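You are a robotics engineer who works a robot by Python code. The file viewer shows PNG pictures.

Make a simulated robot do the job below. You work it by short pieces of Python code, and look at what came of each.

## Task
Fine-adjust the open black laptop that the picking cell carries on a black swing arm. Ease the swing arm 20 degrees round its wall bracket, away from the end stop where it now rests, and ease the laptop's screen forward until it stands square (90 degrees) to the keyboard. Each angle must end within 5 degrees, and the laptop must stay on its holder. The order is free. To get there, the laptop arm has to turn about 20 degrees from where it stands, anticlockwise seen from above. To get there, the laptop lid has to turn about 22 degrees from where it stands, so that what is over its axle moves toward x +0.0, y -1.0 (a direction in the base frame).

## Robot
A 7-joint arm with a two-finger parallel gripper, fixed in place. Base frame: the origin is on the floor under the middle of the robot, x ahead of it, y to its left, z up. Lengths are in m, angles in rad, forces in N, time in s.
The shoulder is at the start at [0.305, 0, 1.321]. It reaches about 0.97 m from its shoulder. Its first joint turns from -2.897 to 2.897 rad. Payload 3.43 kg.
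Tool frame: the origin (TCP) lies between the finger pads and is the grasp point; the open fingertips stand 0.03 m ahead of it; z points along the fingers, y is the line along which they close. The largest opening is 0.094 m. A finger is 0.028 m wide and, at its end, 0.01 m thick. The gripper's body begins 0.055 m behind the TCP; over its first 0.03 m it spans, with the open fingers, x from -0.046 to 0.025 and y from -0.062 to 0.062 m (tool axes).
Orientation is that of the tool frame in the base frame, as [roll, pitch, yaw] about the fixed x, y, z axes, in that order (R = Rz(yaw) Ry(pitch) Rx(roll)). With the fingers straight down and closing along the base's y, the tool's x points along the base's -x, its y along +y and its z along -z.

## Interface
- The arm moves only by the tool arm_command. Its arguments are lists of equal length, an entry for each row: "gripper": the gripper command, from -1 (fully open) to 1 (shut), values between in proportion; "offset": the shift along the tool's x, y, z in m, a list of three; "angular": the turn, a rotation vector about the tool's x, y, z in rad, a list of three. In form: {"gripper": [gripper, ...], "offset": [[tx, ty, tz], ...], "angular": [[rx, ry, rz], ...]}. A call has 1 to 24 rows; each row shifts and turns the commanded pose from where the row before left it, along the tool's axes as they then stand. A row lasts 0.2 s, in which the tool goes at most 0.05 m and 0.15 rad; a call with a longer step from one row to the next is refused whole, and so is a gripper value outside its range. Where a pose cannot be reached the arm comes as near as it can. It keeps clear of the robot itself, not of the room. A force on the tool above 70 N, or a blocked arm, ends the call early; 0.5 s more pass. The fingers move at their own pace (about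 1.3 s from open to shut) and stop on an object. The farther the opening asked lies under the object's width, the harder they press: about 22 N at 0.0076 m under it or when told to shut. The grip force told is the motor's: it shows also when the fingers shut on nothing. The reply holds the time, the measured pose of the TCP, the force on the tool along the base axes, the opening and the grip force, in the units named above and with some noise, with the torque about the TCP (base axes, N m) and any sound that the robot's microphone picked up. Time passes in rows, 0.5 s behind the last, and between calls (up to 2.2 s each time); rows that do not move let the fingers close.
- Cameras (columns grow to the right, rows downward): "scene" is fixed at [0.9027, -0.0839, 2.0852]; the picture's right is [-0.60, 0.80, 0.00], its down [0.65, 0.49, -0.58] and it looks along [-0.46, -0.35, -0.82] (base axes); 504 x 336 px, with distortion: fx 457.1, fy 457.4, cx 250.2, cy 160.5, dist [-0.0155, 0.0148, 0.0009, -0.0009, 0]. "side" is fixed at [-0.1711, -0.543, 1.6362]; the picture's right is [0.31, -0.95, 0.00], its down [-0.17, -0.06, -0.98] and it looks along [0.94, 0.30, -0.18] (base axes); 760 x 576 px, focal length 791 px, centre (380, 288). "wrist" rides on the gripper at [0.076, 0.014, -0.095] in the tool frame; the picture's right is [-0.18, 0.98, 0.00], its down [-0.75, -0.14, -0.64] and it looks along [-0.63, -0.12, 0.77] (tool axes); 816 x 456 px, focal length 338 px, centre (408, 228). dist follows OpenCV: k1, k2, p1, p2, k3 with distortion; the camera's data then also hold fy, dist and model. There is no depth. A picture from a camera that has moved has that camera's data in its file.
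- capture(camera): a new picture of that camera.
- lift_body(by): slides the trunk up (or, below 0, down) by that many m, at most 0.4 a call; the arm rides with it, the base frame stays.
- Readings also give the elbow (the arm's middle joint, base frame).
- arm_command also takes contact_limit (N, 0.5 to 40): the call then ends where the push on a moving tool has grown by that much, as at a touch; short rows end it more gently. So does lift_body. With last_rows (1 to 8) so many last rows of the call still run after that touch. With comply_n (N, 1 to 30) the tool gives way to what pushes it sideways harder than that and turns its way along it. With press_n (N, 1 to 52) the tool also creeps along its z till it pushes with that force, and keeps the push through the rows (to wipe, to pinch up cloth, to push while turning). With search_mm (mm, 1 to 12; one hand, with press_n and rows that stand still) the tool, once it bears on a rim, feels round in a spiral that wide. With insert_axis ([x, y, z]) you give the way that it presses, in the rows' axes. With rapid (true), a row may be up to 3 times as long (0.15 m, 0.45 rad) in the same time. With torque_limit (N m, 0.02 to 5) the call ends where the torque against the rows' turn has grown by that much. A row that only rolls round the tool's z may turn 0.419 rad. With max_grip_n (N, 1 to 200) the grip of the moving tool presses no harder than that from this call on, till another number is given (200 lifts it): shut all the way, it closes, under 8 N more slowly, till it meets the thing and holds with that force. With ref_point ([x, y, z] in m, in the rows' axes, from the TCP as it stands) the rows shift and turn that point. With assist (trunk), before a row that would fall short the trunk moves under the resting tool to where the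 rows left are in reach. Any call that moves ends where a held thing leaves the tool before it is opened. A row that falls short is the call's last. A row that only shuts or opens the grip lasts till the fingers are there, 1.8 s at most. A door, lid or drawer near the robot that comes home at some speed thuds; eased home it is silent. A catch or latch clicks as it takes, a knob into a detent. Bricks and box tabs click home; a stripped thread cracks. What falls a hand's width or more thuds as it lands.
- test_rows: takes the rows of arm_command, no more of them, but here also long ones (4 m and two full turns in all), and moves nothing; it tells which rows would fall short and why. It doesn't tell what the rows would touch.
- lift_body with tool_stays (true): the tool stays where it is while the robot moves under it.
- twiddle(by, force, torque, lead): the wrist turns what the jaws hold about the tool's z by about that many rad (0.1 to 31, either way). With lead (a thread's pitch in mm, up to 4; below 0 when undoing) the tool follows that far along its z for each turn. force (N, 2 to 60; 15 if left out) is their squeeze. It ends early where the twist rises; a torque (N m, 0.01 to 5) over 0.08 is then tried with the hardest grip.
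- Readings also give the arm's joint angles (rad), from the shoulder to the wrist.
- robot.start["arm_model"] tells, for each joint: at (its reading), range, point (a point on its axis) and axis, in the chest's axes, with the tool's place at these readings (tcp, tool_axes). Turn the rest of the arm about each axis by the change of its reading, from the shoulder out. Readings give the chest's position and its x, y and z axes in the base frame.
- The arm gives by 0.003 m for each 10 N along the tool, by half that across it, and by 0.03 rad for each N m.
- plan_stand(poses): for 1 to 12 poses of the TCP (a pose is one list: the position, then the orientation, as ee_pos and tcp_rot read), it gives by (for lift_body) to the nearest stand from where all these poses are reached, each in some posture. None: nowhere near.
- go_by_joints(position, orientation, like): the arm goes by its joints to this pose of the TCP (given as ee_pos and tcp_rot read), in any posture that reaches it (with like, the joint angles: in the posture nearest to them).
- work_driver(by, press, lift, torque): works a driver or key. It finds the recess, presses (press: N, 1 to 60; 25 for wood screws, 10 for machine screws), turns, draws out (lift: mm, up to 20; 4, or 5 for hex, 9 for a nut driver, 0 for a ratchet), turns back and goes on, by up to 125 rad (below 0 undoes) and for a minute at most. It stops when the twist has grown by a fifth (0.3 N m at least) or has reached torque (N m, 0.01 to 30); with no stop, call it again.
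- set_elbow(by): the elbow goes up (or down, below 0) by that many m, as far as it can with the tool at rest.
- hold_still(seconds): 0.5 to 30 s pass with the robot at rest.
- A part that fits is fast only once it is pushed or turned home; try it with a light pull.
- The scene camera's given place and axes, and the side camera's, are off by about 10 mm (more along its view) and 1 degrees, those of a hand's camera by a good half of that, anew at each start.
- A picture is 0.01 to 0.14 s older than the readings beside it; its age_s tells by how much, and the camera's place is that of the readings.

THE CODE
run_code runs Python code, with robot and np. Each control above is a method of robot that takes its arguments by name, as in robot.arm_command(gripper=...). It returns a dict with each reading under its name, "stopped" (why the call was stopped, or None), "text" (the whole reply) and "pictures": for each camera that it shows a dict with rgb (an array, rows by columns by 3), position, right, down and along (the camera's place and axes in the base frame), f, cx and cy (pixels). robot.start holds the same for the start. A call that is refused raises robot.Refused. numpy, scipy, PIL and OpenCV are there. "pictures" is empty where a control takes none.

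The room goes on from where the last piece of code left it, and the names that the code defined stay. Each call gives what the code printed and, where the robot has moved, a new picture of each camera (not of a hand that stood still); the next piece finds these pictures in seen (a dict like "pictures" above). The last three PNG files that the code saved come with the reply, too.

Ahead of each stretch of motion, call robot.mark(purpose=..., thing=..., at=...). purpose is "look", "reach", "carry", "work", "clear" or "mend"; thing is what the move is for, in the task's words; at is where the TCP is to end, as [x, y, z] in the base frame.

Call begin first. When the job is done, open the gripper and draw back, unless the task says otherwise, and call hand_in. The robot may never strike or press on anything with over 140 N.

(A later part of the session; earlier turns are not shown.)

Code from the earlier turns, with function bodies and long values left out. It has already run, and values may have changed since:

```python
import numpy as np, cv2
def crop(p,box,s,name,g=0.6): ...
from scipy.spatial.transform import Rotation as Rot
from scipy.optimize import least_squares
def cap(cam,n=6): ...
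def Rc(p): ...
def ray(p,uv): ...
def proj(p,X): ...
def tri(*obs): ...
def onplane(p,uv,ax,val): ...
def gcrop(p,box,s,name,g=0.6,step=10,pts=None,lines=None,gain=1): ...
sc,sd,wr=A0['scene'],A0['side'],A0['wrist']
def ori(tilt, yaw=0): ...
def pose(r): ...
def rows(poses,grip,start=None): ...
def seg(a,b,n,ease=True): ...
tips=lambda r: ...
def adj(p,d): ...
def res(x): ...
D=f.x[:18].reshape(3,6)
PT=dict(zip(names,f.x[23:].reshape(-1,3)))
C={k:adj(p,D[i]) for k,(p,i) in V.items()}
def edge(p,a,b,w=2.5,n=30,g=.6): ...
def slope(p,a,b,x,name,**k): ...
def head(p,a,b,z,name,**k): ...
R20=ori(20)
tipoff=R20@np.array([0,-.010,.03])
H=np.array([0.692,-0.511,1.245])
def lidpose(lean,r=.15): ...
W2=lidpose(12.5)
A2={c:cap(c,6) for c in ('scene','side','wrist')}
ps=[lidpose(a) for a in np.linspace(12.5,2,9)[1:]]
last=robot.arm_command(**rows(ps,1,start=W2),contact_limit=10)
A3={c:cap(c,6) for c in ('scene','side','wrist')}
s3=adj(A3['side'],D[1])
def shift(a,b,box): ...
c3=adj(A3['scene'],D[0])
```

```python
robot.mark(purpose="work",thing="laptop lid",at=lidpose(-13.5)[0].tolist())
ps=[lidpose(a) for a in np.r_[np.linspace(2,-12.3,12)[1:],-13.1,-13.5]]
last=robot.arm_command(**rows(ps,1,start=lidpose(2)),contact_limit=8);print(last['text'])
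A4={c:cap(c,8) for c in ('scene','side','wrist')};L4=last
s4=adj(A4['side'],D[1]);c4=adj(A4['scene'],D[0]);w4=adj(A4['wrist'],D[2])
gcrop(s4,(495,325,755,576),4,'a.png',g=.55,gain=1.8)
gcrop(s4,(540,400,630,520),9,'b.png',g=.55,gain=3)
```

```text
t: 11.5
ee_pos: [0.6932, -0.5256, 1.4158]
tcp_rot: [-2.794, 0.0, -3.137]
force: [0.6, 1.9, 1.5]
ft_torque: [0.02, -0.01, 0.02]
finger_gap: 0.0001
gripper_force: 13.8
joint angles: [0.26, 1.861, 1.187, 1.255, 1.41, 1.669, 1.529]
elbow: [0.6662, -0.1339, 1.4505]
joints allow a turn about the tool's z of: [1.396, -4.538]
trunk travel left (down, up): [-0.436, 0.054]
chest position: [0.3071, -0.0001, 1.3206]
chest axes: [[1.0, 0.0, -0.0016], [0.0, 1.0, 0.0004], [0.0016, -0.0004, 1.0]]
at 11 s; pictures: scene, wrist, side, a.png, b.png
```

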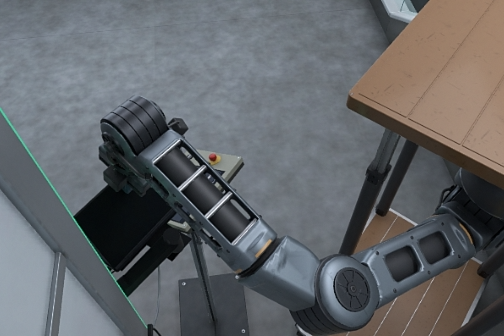

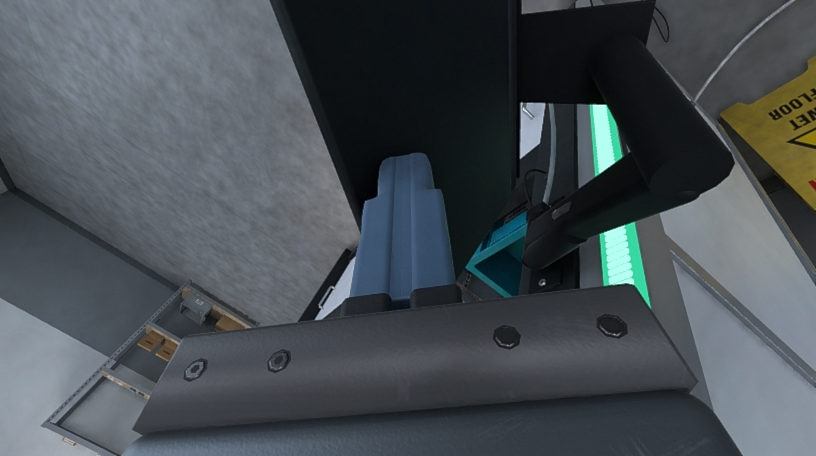

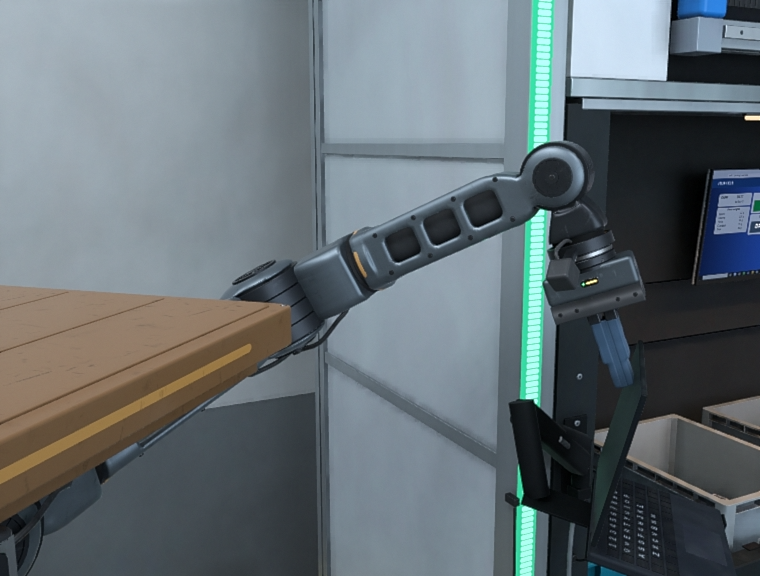

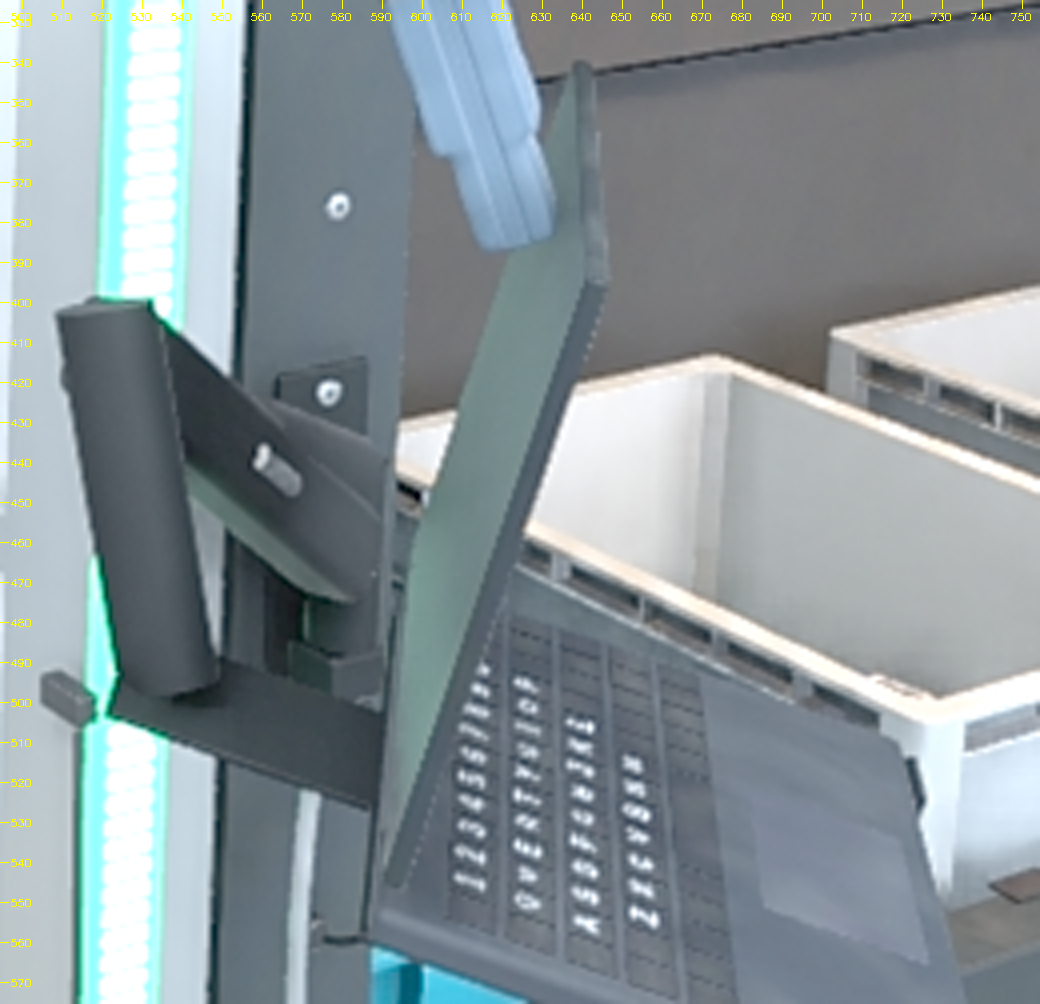

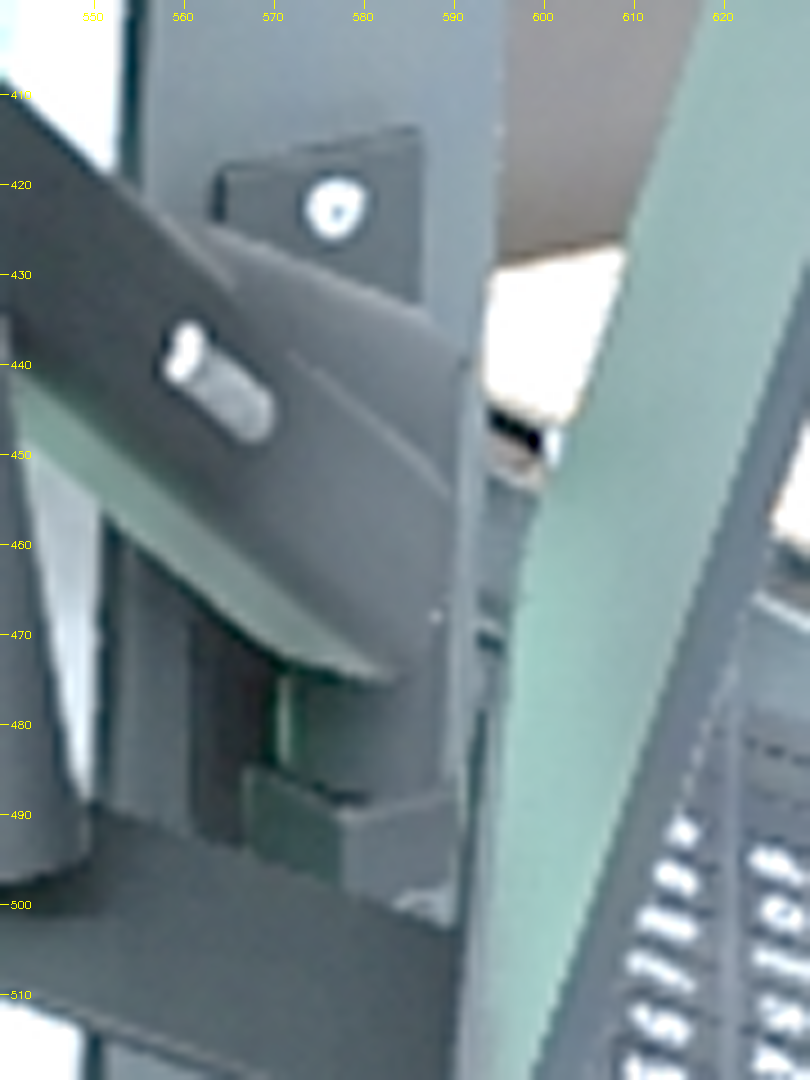

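```python
slope(s4,(593.5,536),(640,397),.584,'lid back edge',w=2)
slope(s4,(626,455),(637.5,421),.584,'lid front edge',w=2)
slope(s4,(589,561.5),(626,574.5),.586,'base bottom')
print(shift(sd,s4,(622,490,665,560)),shift(sd,s4,(505,395,545,460)))
w3=adj(A3['wrist'],D[2]);w2=adj(A2['wrist'],D[2])
print('screw',tri((s4,(576.7,422.5)),(w3,(499,273.3)),(C['w1'],(416.7,267)),(w4,(542,283))))
print('post',tri((s4,(520.5,401.7)),(w3,(581.5,168)),(C['w1'],(422,196)),(C['sc'],(170.5,236))))
gcrop(w4,(500,130,750,300),5,'a.png',g=.55,gain=3)
gcrop(w2,(430,10,600,300),4,'b.png',g=.55,gain=3)
```

```text
lid back edge [592.9 535.8] [639.9 397. ] 0.04 [ 0.584  -0.5135  1.2594] [ 0.584  -0.5497  1.406 ] deg from -y toward z 76.13
lid front edge [626.5 455.2] [638.  421.2] 0.05 [ 0.584  -0.5407  1.347 ] [ 0.584  -0.5493  1.3821] deg from -y toward z 76.23
base bottom [589.  561.6] [625.8 575. ] 0.06 [ 0.586  -0.5109  1.2303] [ 0.586  -0.5464  1.2222] deg from -y toward z -12.85
[1.7361419 0.550499 ] [0.07848939 0.05796962]
screw (array([ 0.8847, -0.4741,  1.2679]), [[0.1, 0.2], [0.1, 1.8], [-0.3, -1.0], [0.3, -0.2]])
post (array([ 0.7077, -0.4218,  1.3476]), [[0.1, 0.9], [-0.8, 5.3], [0.3, -1.2], [0.4, -0.5]])
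at 11 s; pictures: a.png, b.png
```

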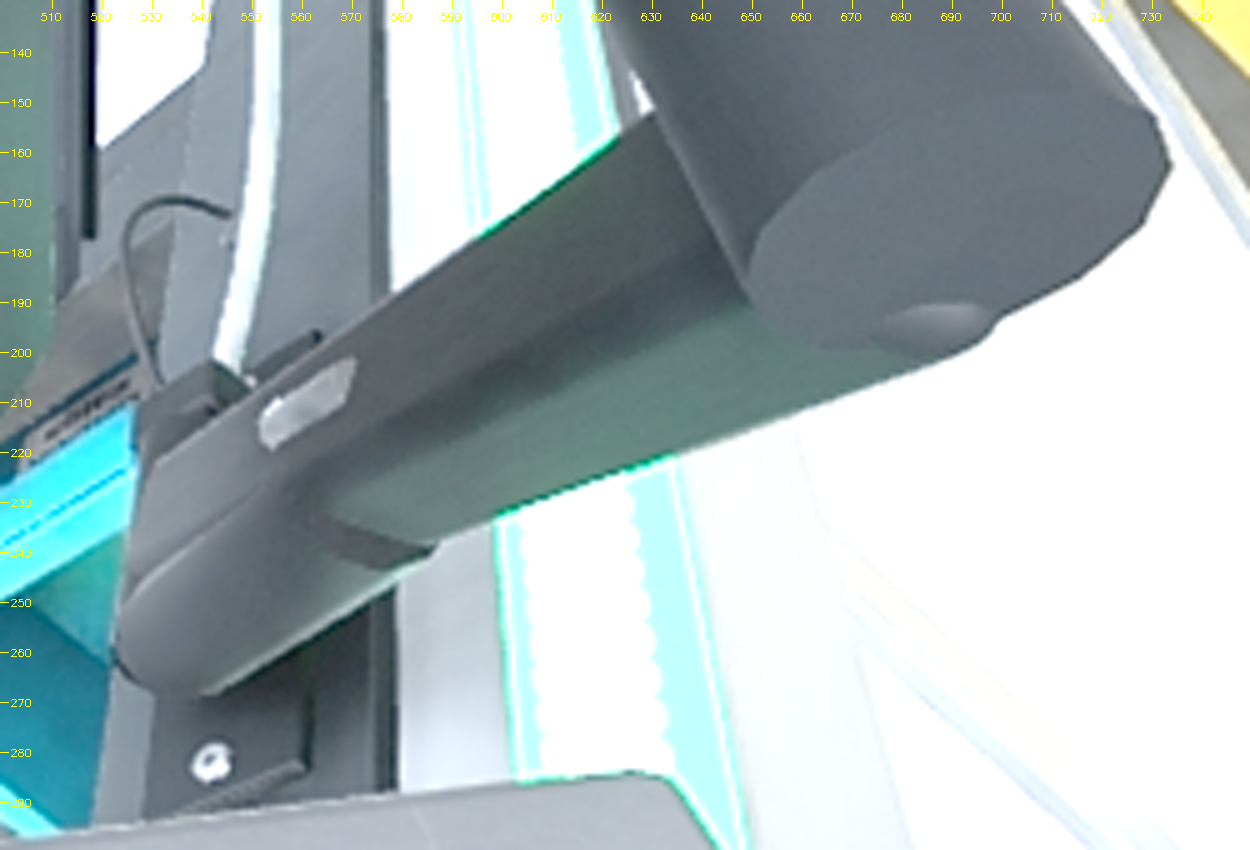

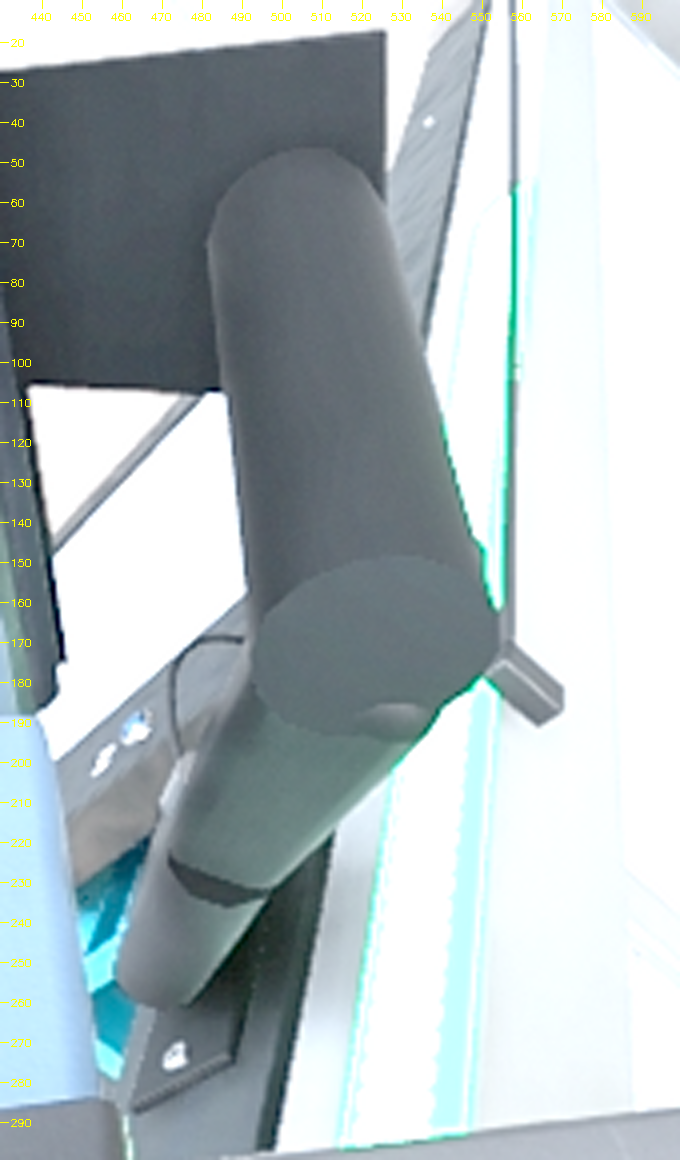

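```python
print('pivot',tri((s4,(579.3,487)),(w4,(535.5,219))), tri((s4,(580,436)),(w4,(533,257)),(w2,(469,251)),(w3,(493,252))))
print('plate',tri((s4,(586,413.7)),(w3,(487,288)),(w2,(462.5,288))),tri((s4,(563.5,418.5)),(w3,(515.5,275)),(w2,(488,275)),(w4,(561,283.5))))
print('post top',tri((w3,(581.5,168)),(w2,(523.5,170.5)),(w4,(691,173.5)),(s4,(520.5,401.7))))
# post as a cylinder from silhouettes
sil=[(s4,(522.7,490),(508.1,404.1)),(s4,(547.8,488.1),(540.4,442.1)),(w2,(486.5,110),(490.5,155)),(w2,(527,65),(547,141)),(w3,(531,107),(542,153)),(w3,(578,75),(613,152)),(w4,(622,132),(630,150)),(C['w1'],(402.5,152),(405,195)),(C['w1'],(428.5,125),(436,172))]
rs=[]
for p,a,b in sil:
    a,b,e=edge(p,a,b,w=2);rs+=[ray(p,a),ray(p,b)]
def rc(x):
    c=np.array([x[0],x[1],1.331]);d=np.array([x[2],x[3],1]);out=[]
    for o,v in rs:
        n=np.cross(v,d);n/=np.linalg.norm(n);out.append(abs(n@(c-o))-x[4])
    return np.array(out)
fc=least_squares(rc,[.705,-.425,.1,.18,.0145]);print(fc.x.round(4),(fc.fun*1e3).round(1))
```

```text
pivot (array([ 0.8777, -0.4844,  1.1796]), [[2.2, -0.0], [2.7, -0.2]]) (array([ 0.863 , -0.4813,  1.2565]), [[0.7, 0.9], [3.7, 1.1], [-2.8, 0.1], [0.4, -0.2]])
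plate (array([ 0.8987, -0.4845,  1.2767]), [[-0.2, 0.3], [0.8, 0.7], [-1.0, -0.4]]) (array([ 0.8736, -0.4571,  1.2751]), [[-0.0, 0.5], [0.0, 0.7], [-1.2, -0.4], [1.3, 0.3]])
post top (array([ 0.705 , -0.4219,  1.349 ]), [[-0.0, 2.1], [-2.1, -0.3], [2.8, -1.0], [-0.1, 0.5]])
[ 0.7036 -0.4259  0.1788  0.2315  0.0146] [-0.4 -0.5 -0.3  0.  -0.5 -0.5  0.4  0.6 -0.  -0.4  0.4  0.6  0.9  0.7
 -0.1  0.2 -0.5 -0.6]
at 11 s; pictures: none, as the robot has not moved
```

```python
PV=np.array([.872,-.483,1.331]);PC=np.array([.7036,-.4259,1.331])
def armpose(a):
    c=PV+Rot.from_euler('z',a,degrees=True).apply(PC-PV)
    return (c+np.array([0.002-.0001*a,.0148,0])-tipoff,R20)
p0=lidpose(-13.5)[0];p3=armpose(-3.5)[0]
p1=np.array([.70,-.42,1.42]);p2=np.array([.712,-.345,1.425])
n=14;ss=(1-np.cos(np.pi*np.arange(1,n+1)/n))/2
ps=[((1-s)**3*p0+3*s*(1-s)**2*p1+3*s*s*(1-s)*p2+s**3*p3,R20) for s in ss]
for q,_ in ps: print(q.round(4),(q+tipoff).round(4))
clear=min(max((q+R20@np.array([0,y,.03]))[1]+.407,(q+R20@np.array([0,y,.03]))[2]-1.352) for q,_ in ps for y in(-.01,.01));print(clear)
rr=rows(ps,1,start=lidpose(-13.5));t=robot.test_rows(**rr)['text'];print(t)
if clear>.005 and 'every row' in t:
    robot.mark(purpose="reach",thing="swing arm",at=p3.tolist())
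    last=robot.arm_command(**rr);print(last['text'])
    A5={c:cap(c,6) for c in ('scene','side','wrist')};L5=last
    s5=adj(A5['side'],D[1]);c5=adj(A5['scene'],D[0]);w5=adj(A5['wrist'],D[2])
    slope(s5,(593.5,536),(640,397),.584,'lid back edge',w=2)
    gcrop(s5,(450,300,755,576),3,'a.png',g=.55,gain=1.8,step=20)
```

```text
[ 0.6923 -0.5196  1.4165] [ 0.6923 -0.5392  1.3917]
[ 0.6932 -0.5083  1.4169] [ 0.6932 -0.528   1.3921]
[ 0.6947 -0.4907  1.4175] [ 0.6947 -0.5104  1.3927]
[ 0.6968 -0.4686  1.418 ] [ 0.6968 -0.4883  1.3933]
[ 0.6993 -0.4443  1.4181] [ 0.6993 -0.464   1.3933]
[ 0.7021 -0.4206  1.4168] [ 0.7021 -0.4402  1.392 ]
[ 0.7047 -0.4     1.4134] [ 0.7047 -0.4196  1.3886]
[ 0.707  -0.3845  1.4073] [ 0.707  -0.4042  1.3825]
[ 0.7086 -0.3753  1.3984] [ 0.7086 -0.395   1.3737]
[ 0.7096 -0.3721  1.3875] [ 0.7096 -0.3917  1.3627]
[ 0.71   -0.3733  1.3759] [ 0.71   -0.3929  1.3511]
[ 0.71   -0.3767  1.3655] [ 0.71   -0.3963  1.3407]
[ 0.7098 -0.38    1.3583] [ 0.7098 -0.3996  1.3336]
[ 0.7097 -0.3813  1.3558] [ 0.7097 -0.4009  1.331 ]
0.006074071047558416
every row is in reach
t: 14.5
ee_pos: [0.7099, -0.3824, 1.355]
tcp_rot: [-2.794, 0.0, -3.139]
force: [-0.5, 0.1, 1.2]
ft_torque: [-0.02, -0.02, -0.01]
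finger_gap: 0.0001
gripper_force: 12.9
joint angles: [-0.117, 1.71, 1.114, 1.714, 1.388, 1.651, 1.471]
elbow: [0.7012, 0.0108, 1.3949]
joints allow a turn about the tool's z of: [1.396, -4.189]
trunk travel left (down, up): [-0.436, 0.054]
chest position: [0.3072, 0.0003, 1.3204]
chest axes: [[1.0, 0.0001, -0.0016], [-0.0001, 1.0, 0.0002], [0.0016, -0.0002, 1.0]]
lid back edge [592.9 535.8] [640.1 397. ] 0.04 [ 0.584  -0.5135  1.2594] [ 0.584  -0.5499  1.4059] deg from -y toward z 76.05
at 15 s; pictures: scene, wrist, side, a.png
```

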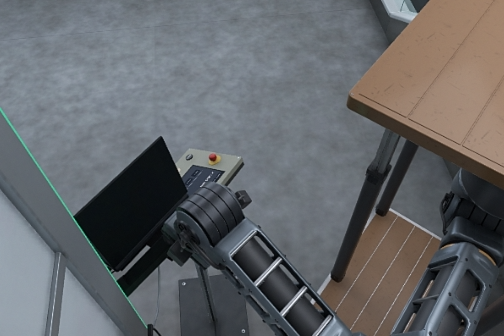

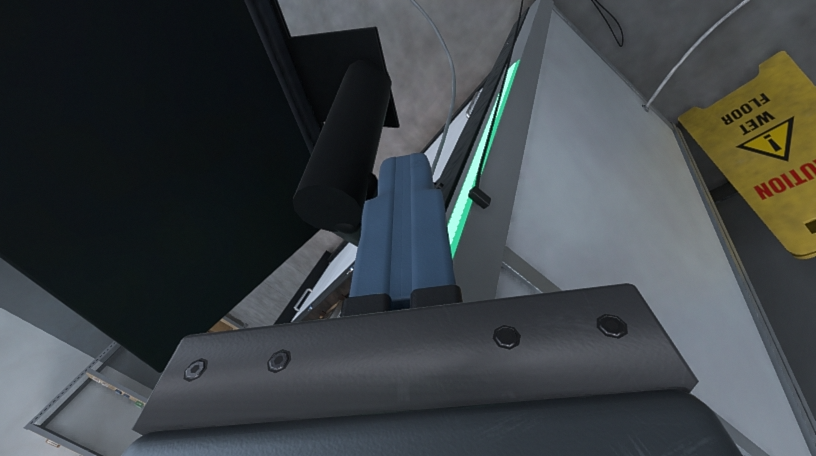

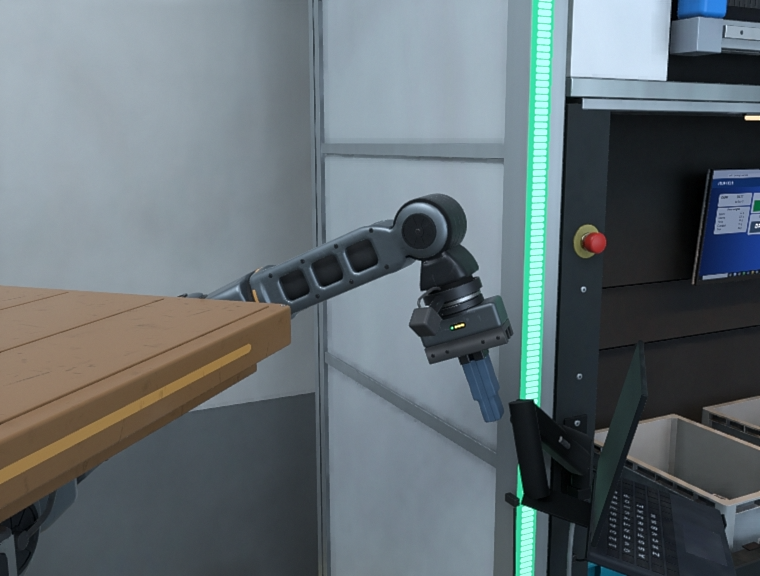

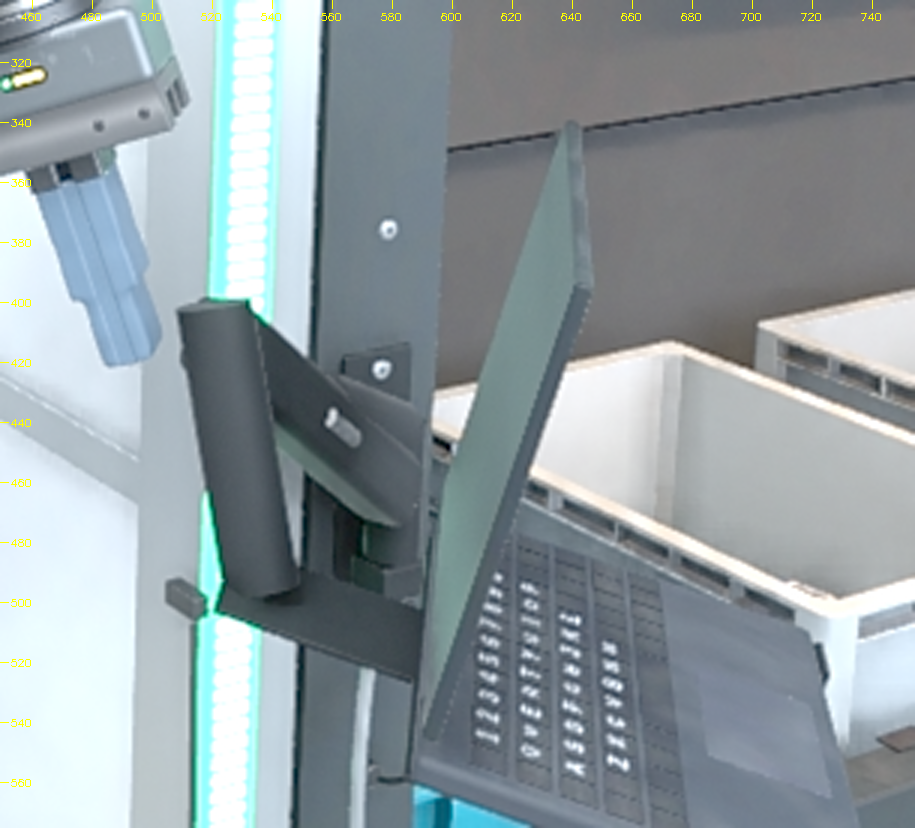

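```python
head(c5,(160,137),(76,215),1.406,'lid top before')
robot.mark(purpose="work",thing="swing arm",at=armpose(19.7)[0].tolist())
ps=[armpose(a) for a in np.r_[-2.3,-1.2,-.2,.8,np.linspace(2,18.4,12),19.3,19.7]]
last=robot.arm_command(**rows(ps,1,start=armpose(-3.5)),contact_limit=22);print(last['text'])
A6={c:cap(c,8) for c in ('scene','side','wrist')};L6=last
s6=adj(A6['side'],D[1]);c6=adj(A6['scene'],D[0]);w6=adj(A6['wrist'],D[2])
gcrop(s6,(495,325,760,576),4,'a.png',g=.55,gain=1.8)
gcrop(c6,(40,95,210,310),5,'b.png',g=.55,gain=1.8)
```

```text
lid top before [159.3 136.2] [ 75.  213.9] 0.06 [ 0.5863 -0.5571  1.406 ] [ 0.7941 -0.5516  1.406 ] yaw 1.52
t: 18.5
ee_pos: [0.6924, -0.4507, 1.3549]
tcp_rot: [-2.798, -0.006, -3.14]
force: [-4.1, 4.8, -1.7]
ft_torque: [0.16, 0.09, -0.12]
finger_gap: 0.0001
gripper_force: 12.8
joint angles: [0.042, 1.745, 1.169, 1.587, 1.415, 1.623, 1.447]
elbow: [0.6961, -0.055, 1.4105]
joints allow a turn about the tool's z of: [1.571, -4.538]
trunk travel left (down, up): [-0.436, 0.054]
chest position: [0.3069, 0.0004, 1.3204]
chest axes: [[1.0, 0.0, -0.0015], [0.0, 1.0, 0.0], [0.0015, 0.0, 1.0]]
at 19 s; pictures: scene, wrist, side, a.png, b.png
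```

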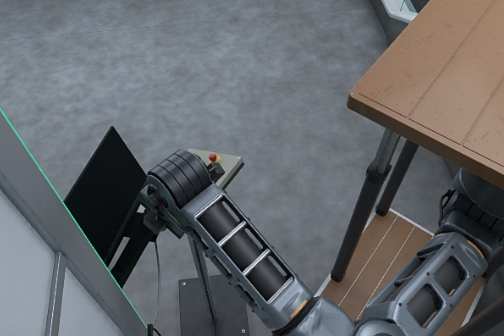

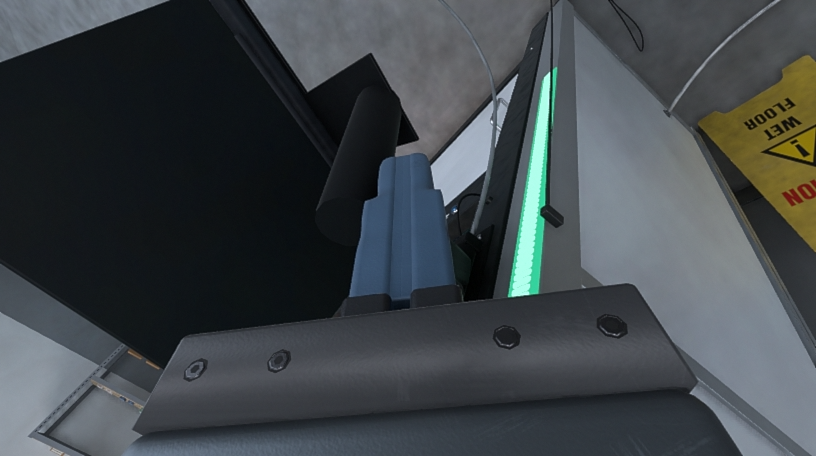

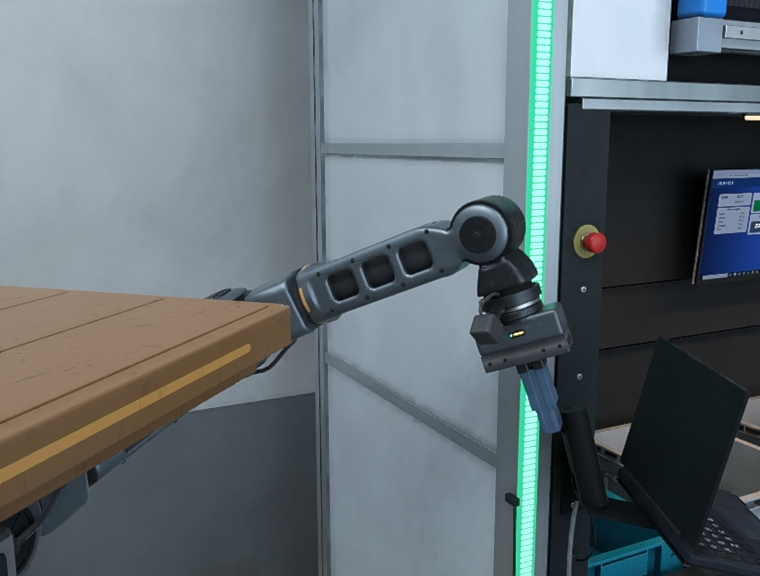

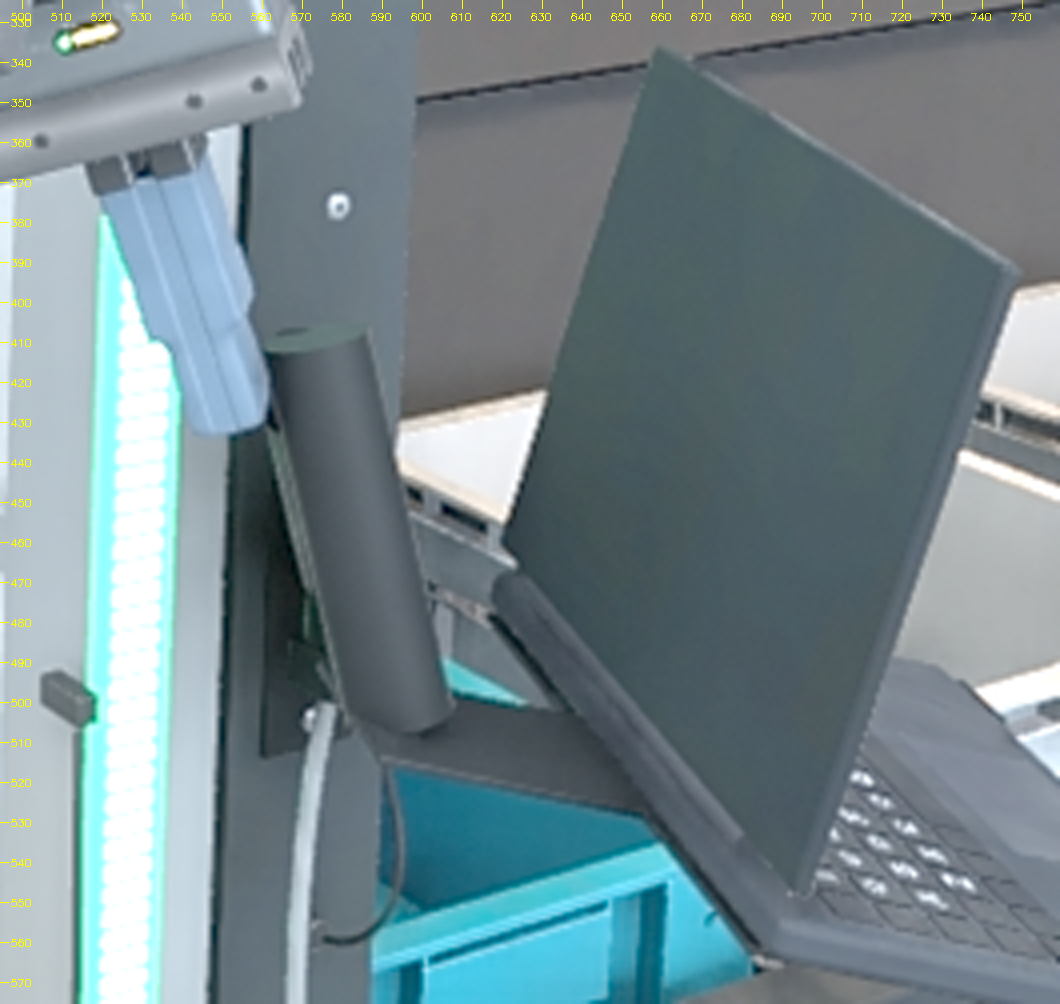

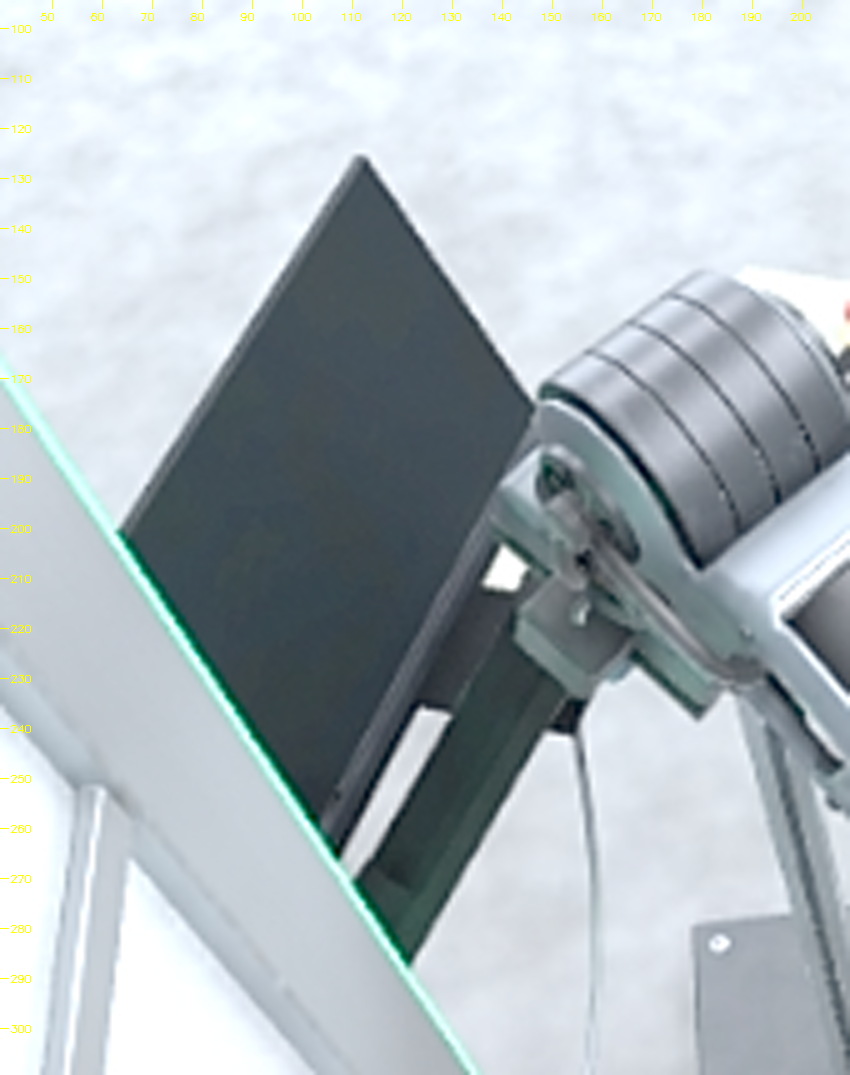

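```python
head(c6,(110,126.5),(64,200),1.406,'lid top after')
head(c6,(123,236),(108.5,265),1.228,'tray rear after',w=1.5)
head(C['sc'],(146,244.5),(122,269.5),1.228,'tray rear before',w=1.5)
head(w6,(246,2),(305,90),1.228,'tray rear after w')
head(w5,(277,1),(291,36),1.228,'tray rear before w')
head(w6,(372,54),(392,88),1.247,'plate rear after w')
head(w5,(377.5,28),(386,68),1.247,'plate rear before w')
a=tri((c5,(160.5,135.5)),(s5,(644,394.5)))[0];b=tri((c6,(111.7,125)),(s6,(748,391.5)))[0]
ang=lambda v:np.degrees(np.arctan2(-v[1],-v[0]))
print(a,b,np.linalg.norm((a-PV)[:2]),np.linalg.norm((b-PV)[:2]),ang(b-PV)-ang(a-PV))
```

```text
lid top after [110.2 126.6] [ 63.7 199.8] 0.03 [ 0.6276 -0.6494  1.406 ] [ 0.7882 -0.589   1.406 ] yaw 20.61
tray rear after [123. 236.] [108.5 265. ] 0.1 [ 0.7378 -0.5544  1.228 ] [ 0.7991 -0.5301  1.228 ] yaw 21.62
tray rear before [146.1 244.6] [122.3 269.8] 0.04 [ 0.722  -0.5026  1.228 ] [ 0.7891 -0.5009  1.228 ] yaw 1.45
tray rear after w [245.8   2.2] [305.7  89.5] 0.03 [ 0.62   -0.5976  1.228 ] [ 0.6781 -0.576   1.228 ] yaw 20.39
tray rear before w [277.2   0.9] [290.5  36.2] 0.03 [ 0.64   -0.5034  1.228 ] [ 0.6602 -0.503   1.228 ] yaw 1.13
plate rear after w [371.9  54.1] [391.1  88.5] 0.02 [ 0.6555 -0.5056  1.247 ] [ 0.6758 -0.498   1.247 ] yaw 20.53
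plate rear before w [376.7  28.2] [385.9  68. ] 0.03 [ 0.6595 -0.4294  1.247 ] [ 0.6804 -0.429   1.247 ] yaw 1.1
[ 0.585  -0.5538  1.4088] [ 0.6242 -0.6472  1.4088] 0.2956038565377658 0.29726499962154984 19.67208928476903
at 19 s; pictures: none, as the robot has not moved
```

```python
p0=armpose(19.7)[0];p1=p0+[-.005,.06,.01];p2=np.array([.60,-.31,1.49])
n=13;ss=(1-np.cos(np.pi*np.arange(1,n+1)/n))/2
ps=[((1-s)**2*p0+2*s*(1-s)*p1+s*s*p2,R20) for s in ss]
rr=rows(ps,[1]*4+[-1]*9,start=armpose(19.7));t=robot.test_rows(**rr)['text'];print(t)
if 'every row' in t:
    robot.mark(purpose="clear",thing="swing arm",at=p2.tolist())
    last=robot.arm_command(**rr);print(last['text'])
    A7={c:cap(c,8) for c in ('scene','side','wrist')}
    s7=adj(A7['side'],D[1]);c7=adj(A7['scene'],D[0]);w7=adj(A7['wrist'],D[2])
    head(c7,(110,126.5),(64,200),1.406,'lid top end')
    print(shift(s6,s7,(640,330,758,570)))
    u=np.array([np.cos(np.radians(20.6)),np.sin(np.radians(20.6)),0]);fw=np.array([u[1],-u[0],0])
    def sl(p,a,b):
        a,b,e=edge(p,a,b,w=2);d=np.cross(np.cross(ray(p,a)[1],ray(p,b)[1]),u);d*=np.sign(d@fw)
        return round(np.degrees(np.arctan2(d[2],d@fw)),2),round(e,2)
    print('lid',sl(s7,(718,488),(733.5,440)),sl(s7,(620,458),(656,343)),'base',sl(s7,(691,565),(755,574.5)),'plate',sl(s7,(594,517),(652,528.5)))
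    gcrop(w7,(130,40,480,330),3,'a.png',g=.55,gain=1.8,step=20)
```

```text
every row is in reach
t: 22.1
ee_pos: [0.6008, -0.311, 1.4888]
tcp_rot: [-2.794, 0.003, -3.137]
force: [0.2, -0.8, 0.6]
ft_torque: [0.03, 0.0, 0.03]
finger_gap: 0.0935
gripper_force: 0.1
joint angles: [-0.197, 1.911, 0.843, 1.836, 1.098, 1.789, 1.246]
elbow: [0.6743, 0.0454, 1.479]
joints allow a turn about the tool's z of: [1.745, -1.047]
trunk travel left (down, up): [-0.436, 0.054]
chest position: [0.3071, 0.0005, 1.3201]
chest axes: [[1.0, 0.0, -0.0016], [0.0, 1.0, 0.0], [0.0016, 0.0, 1.0]]
lid top end [110.2 126.6] [ 63.6 199.8] 0.03 [ 0.6276 -0.6495  1.406 ] [ 0.7882 -0.5891  1.406 ] yaw 20.61
[ 0.07996415 -0.00117511]
lid (np.float64(75.93), np.float64(0.04)) (np.float64(76.11), np.float64(0.08)) base (np.float64(-13.51), np.float64(0.1)) plate (np.float64(-13.01), np.float64(0.1))
at 22 s; pictures: scene, wrist, side, a.png
```

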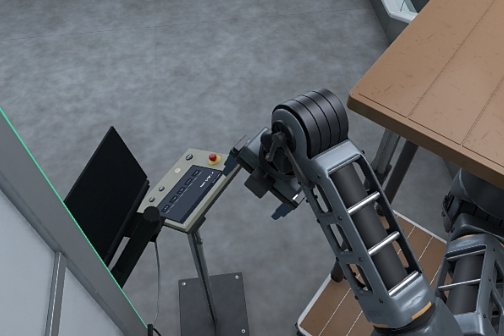

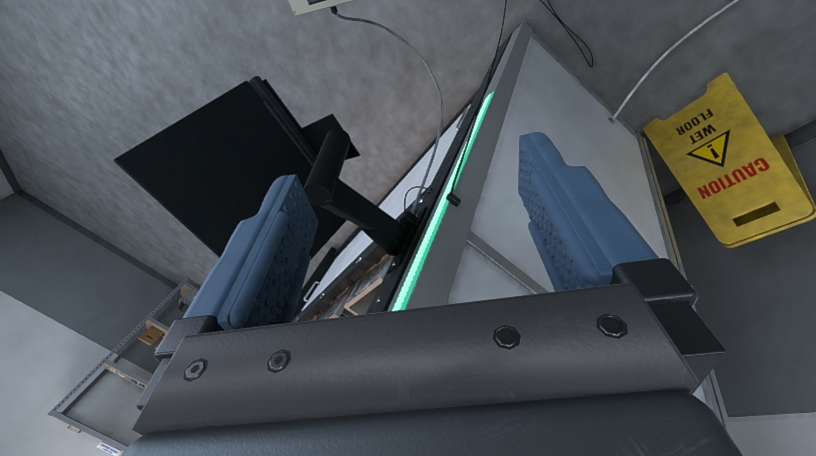

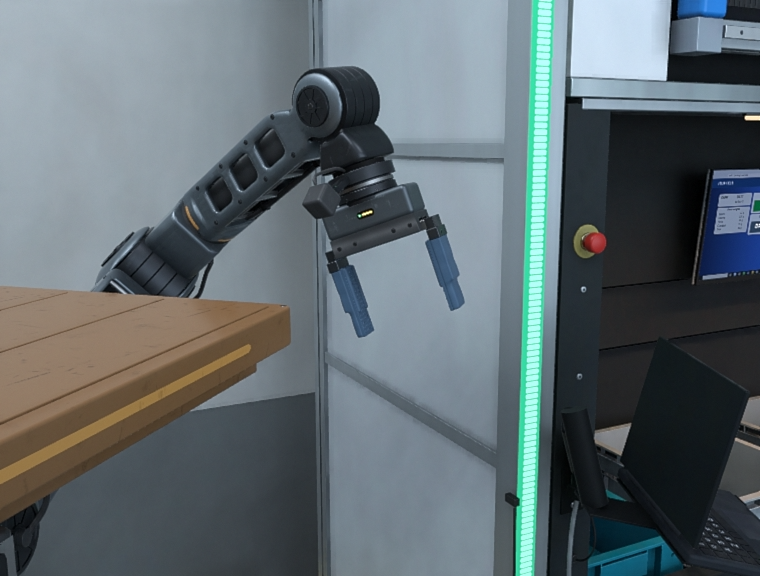

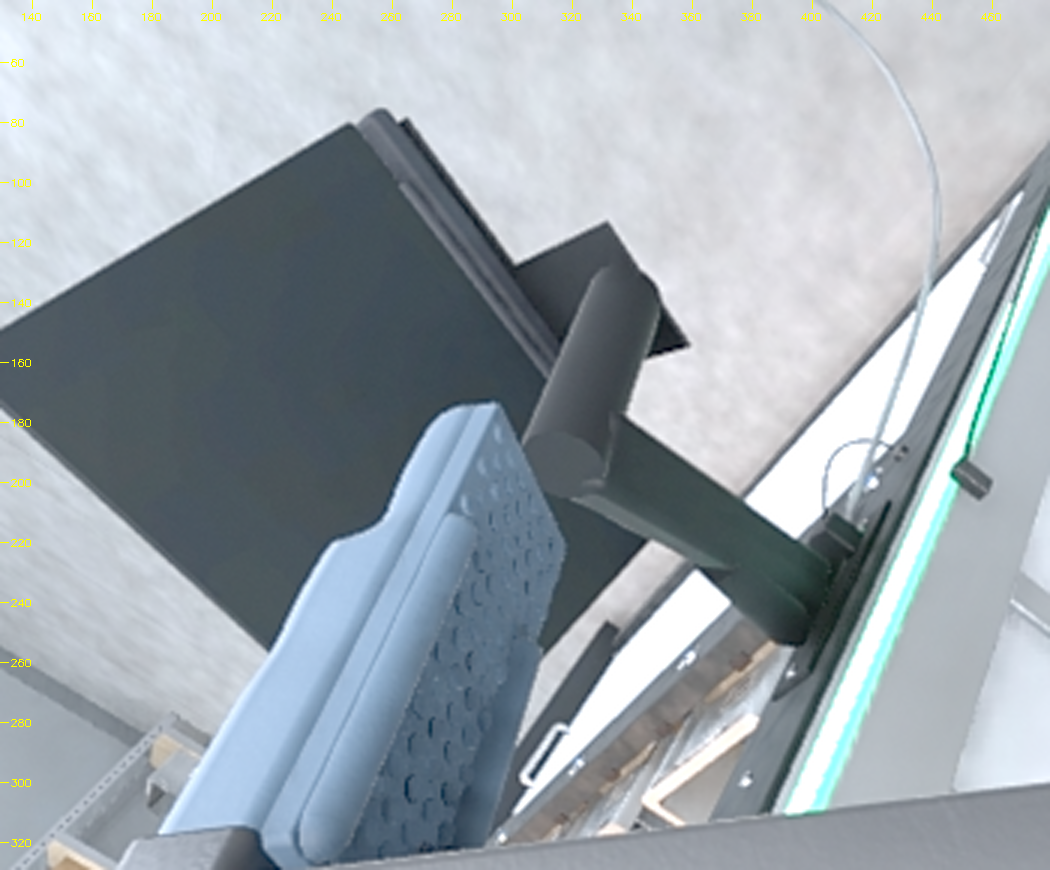

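Request:
hand_in()

```text
Handed in.
```

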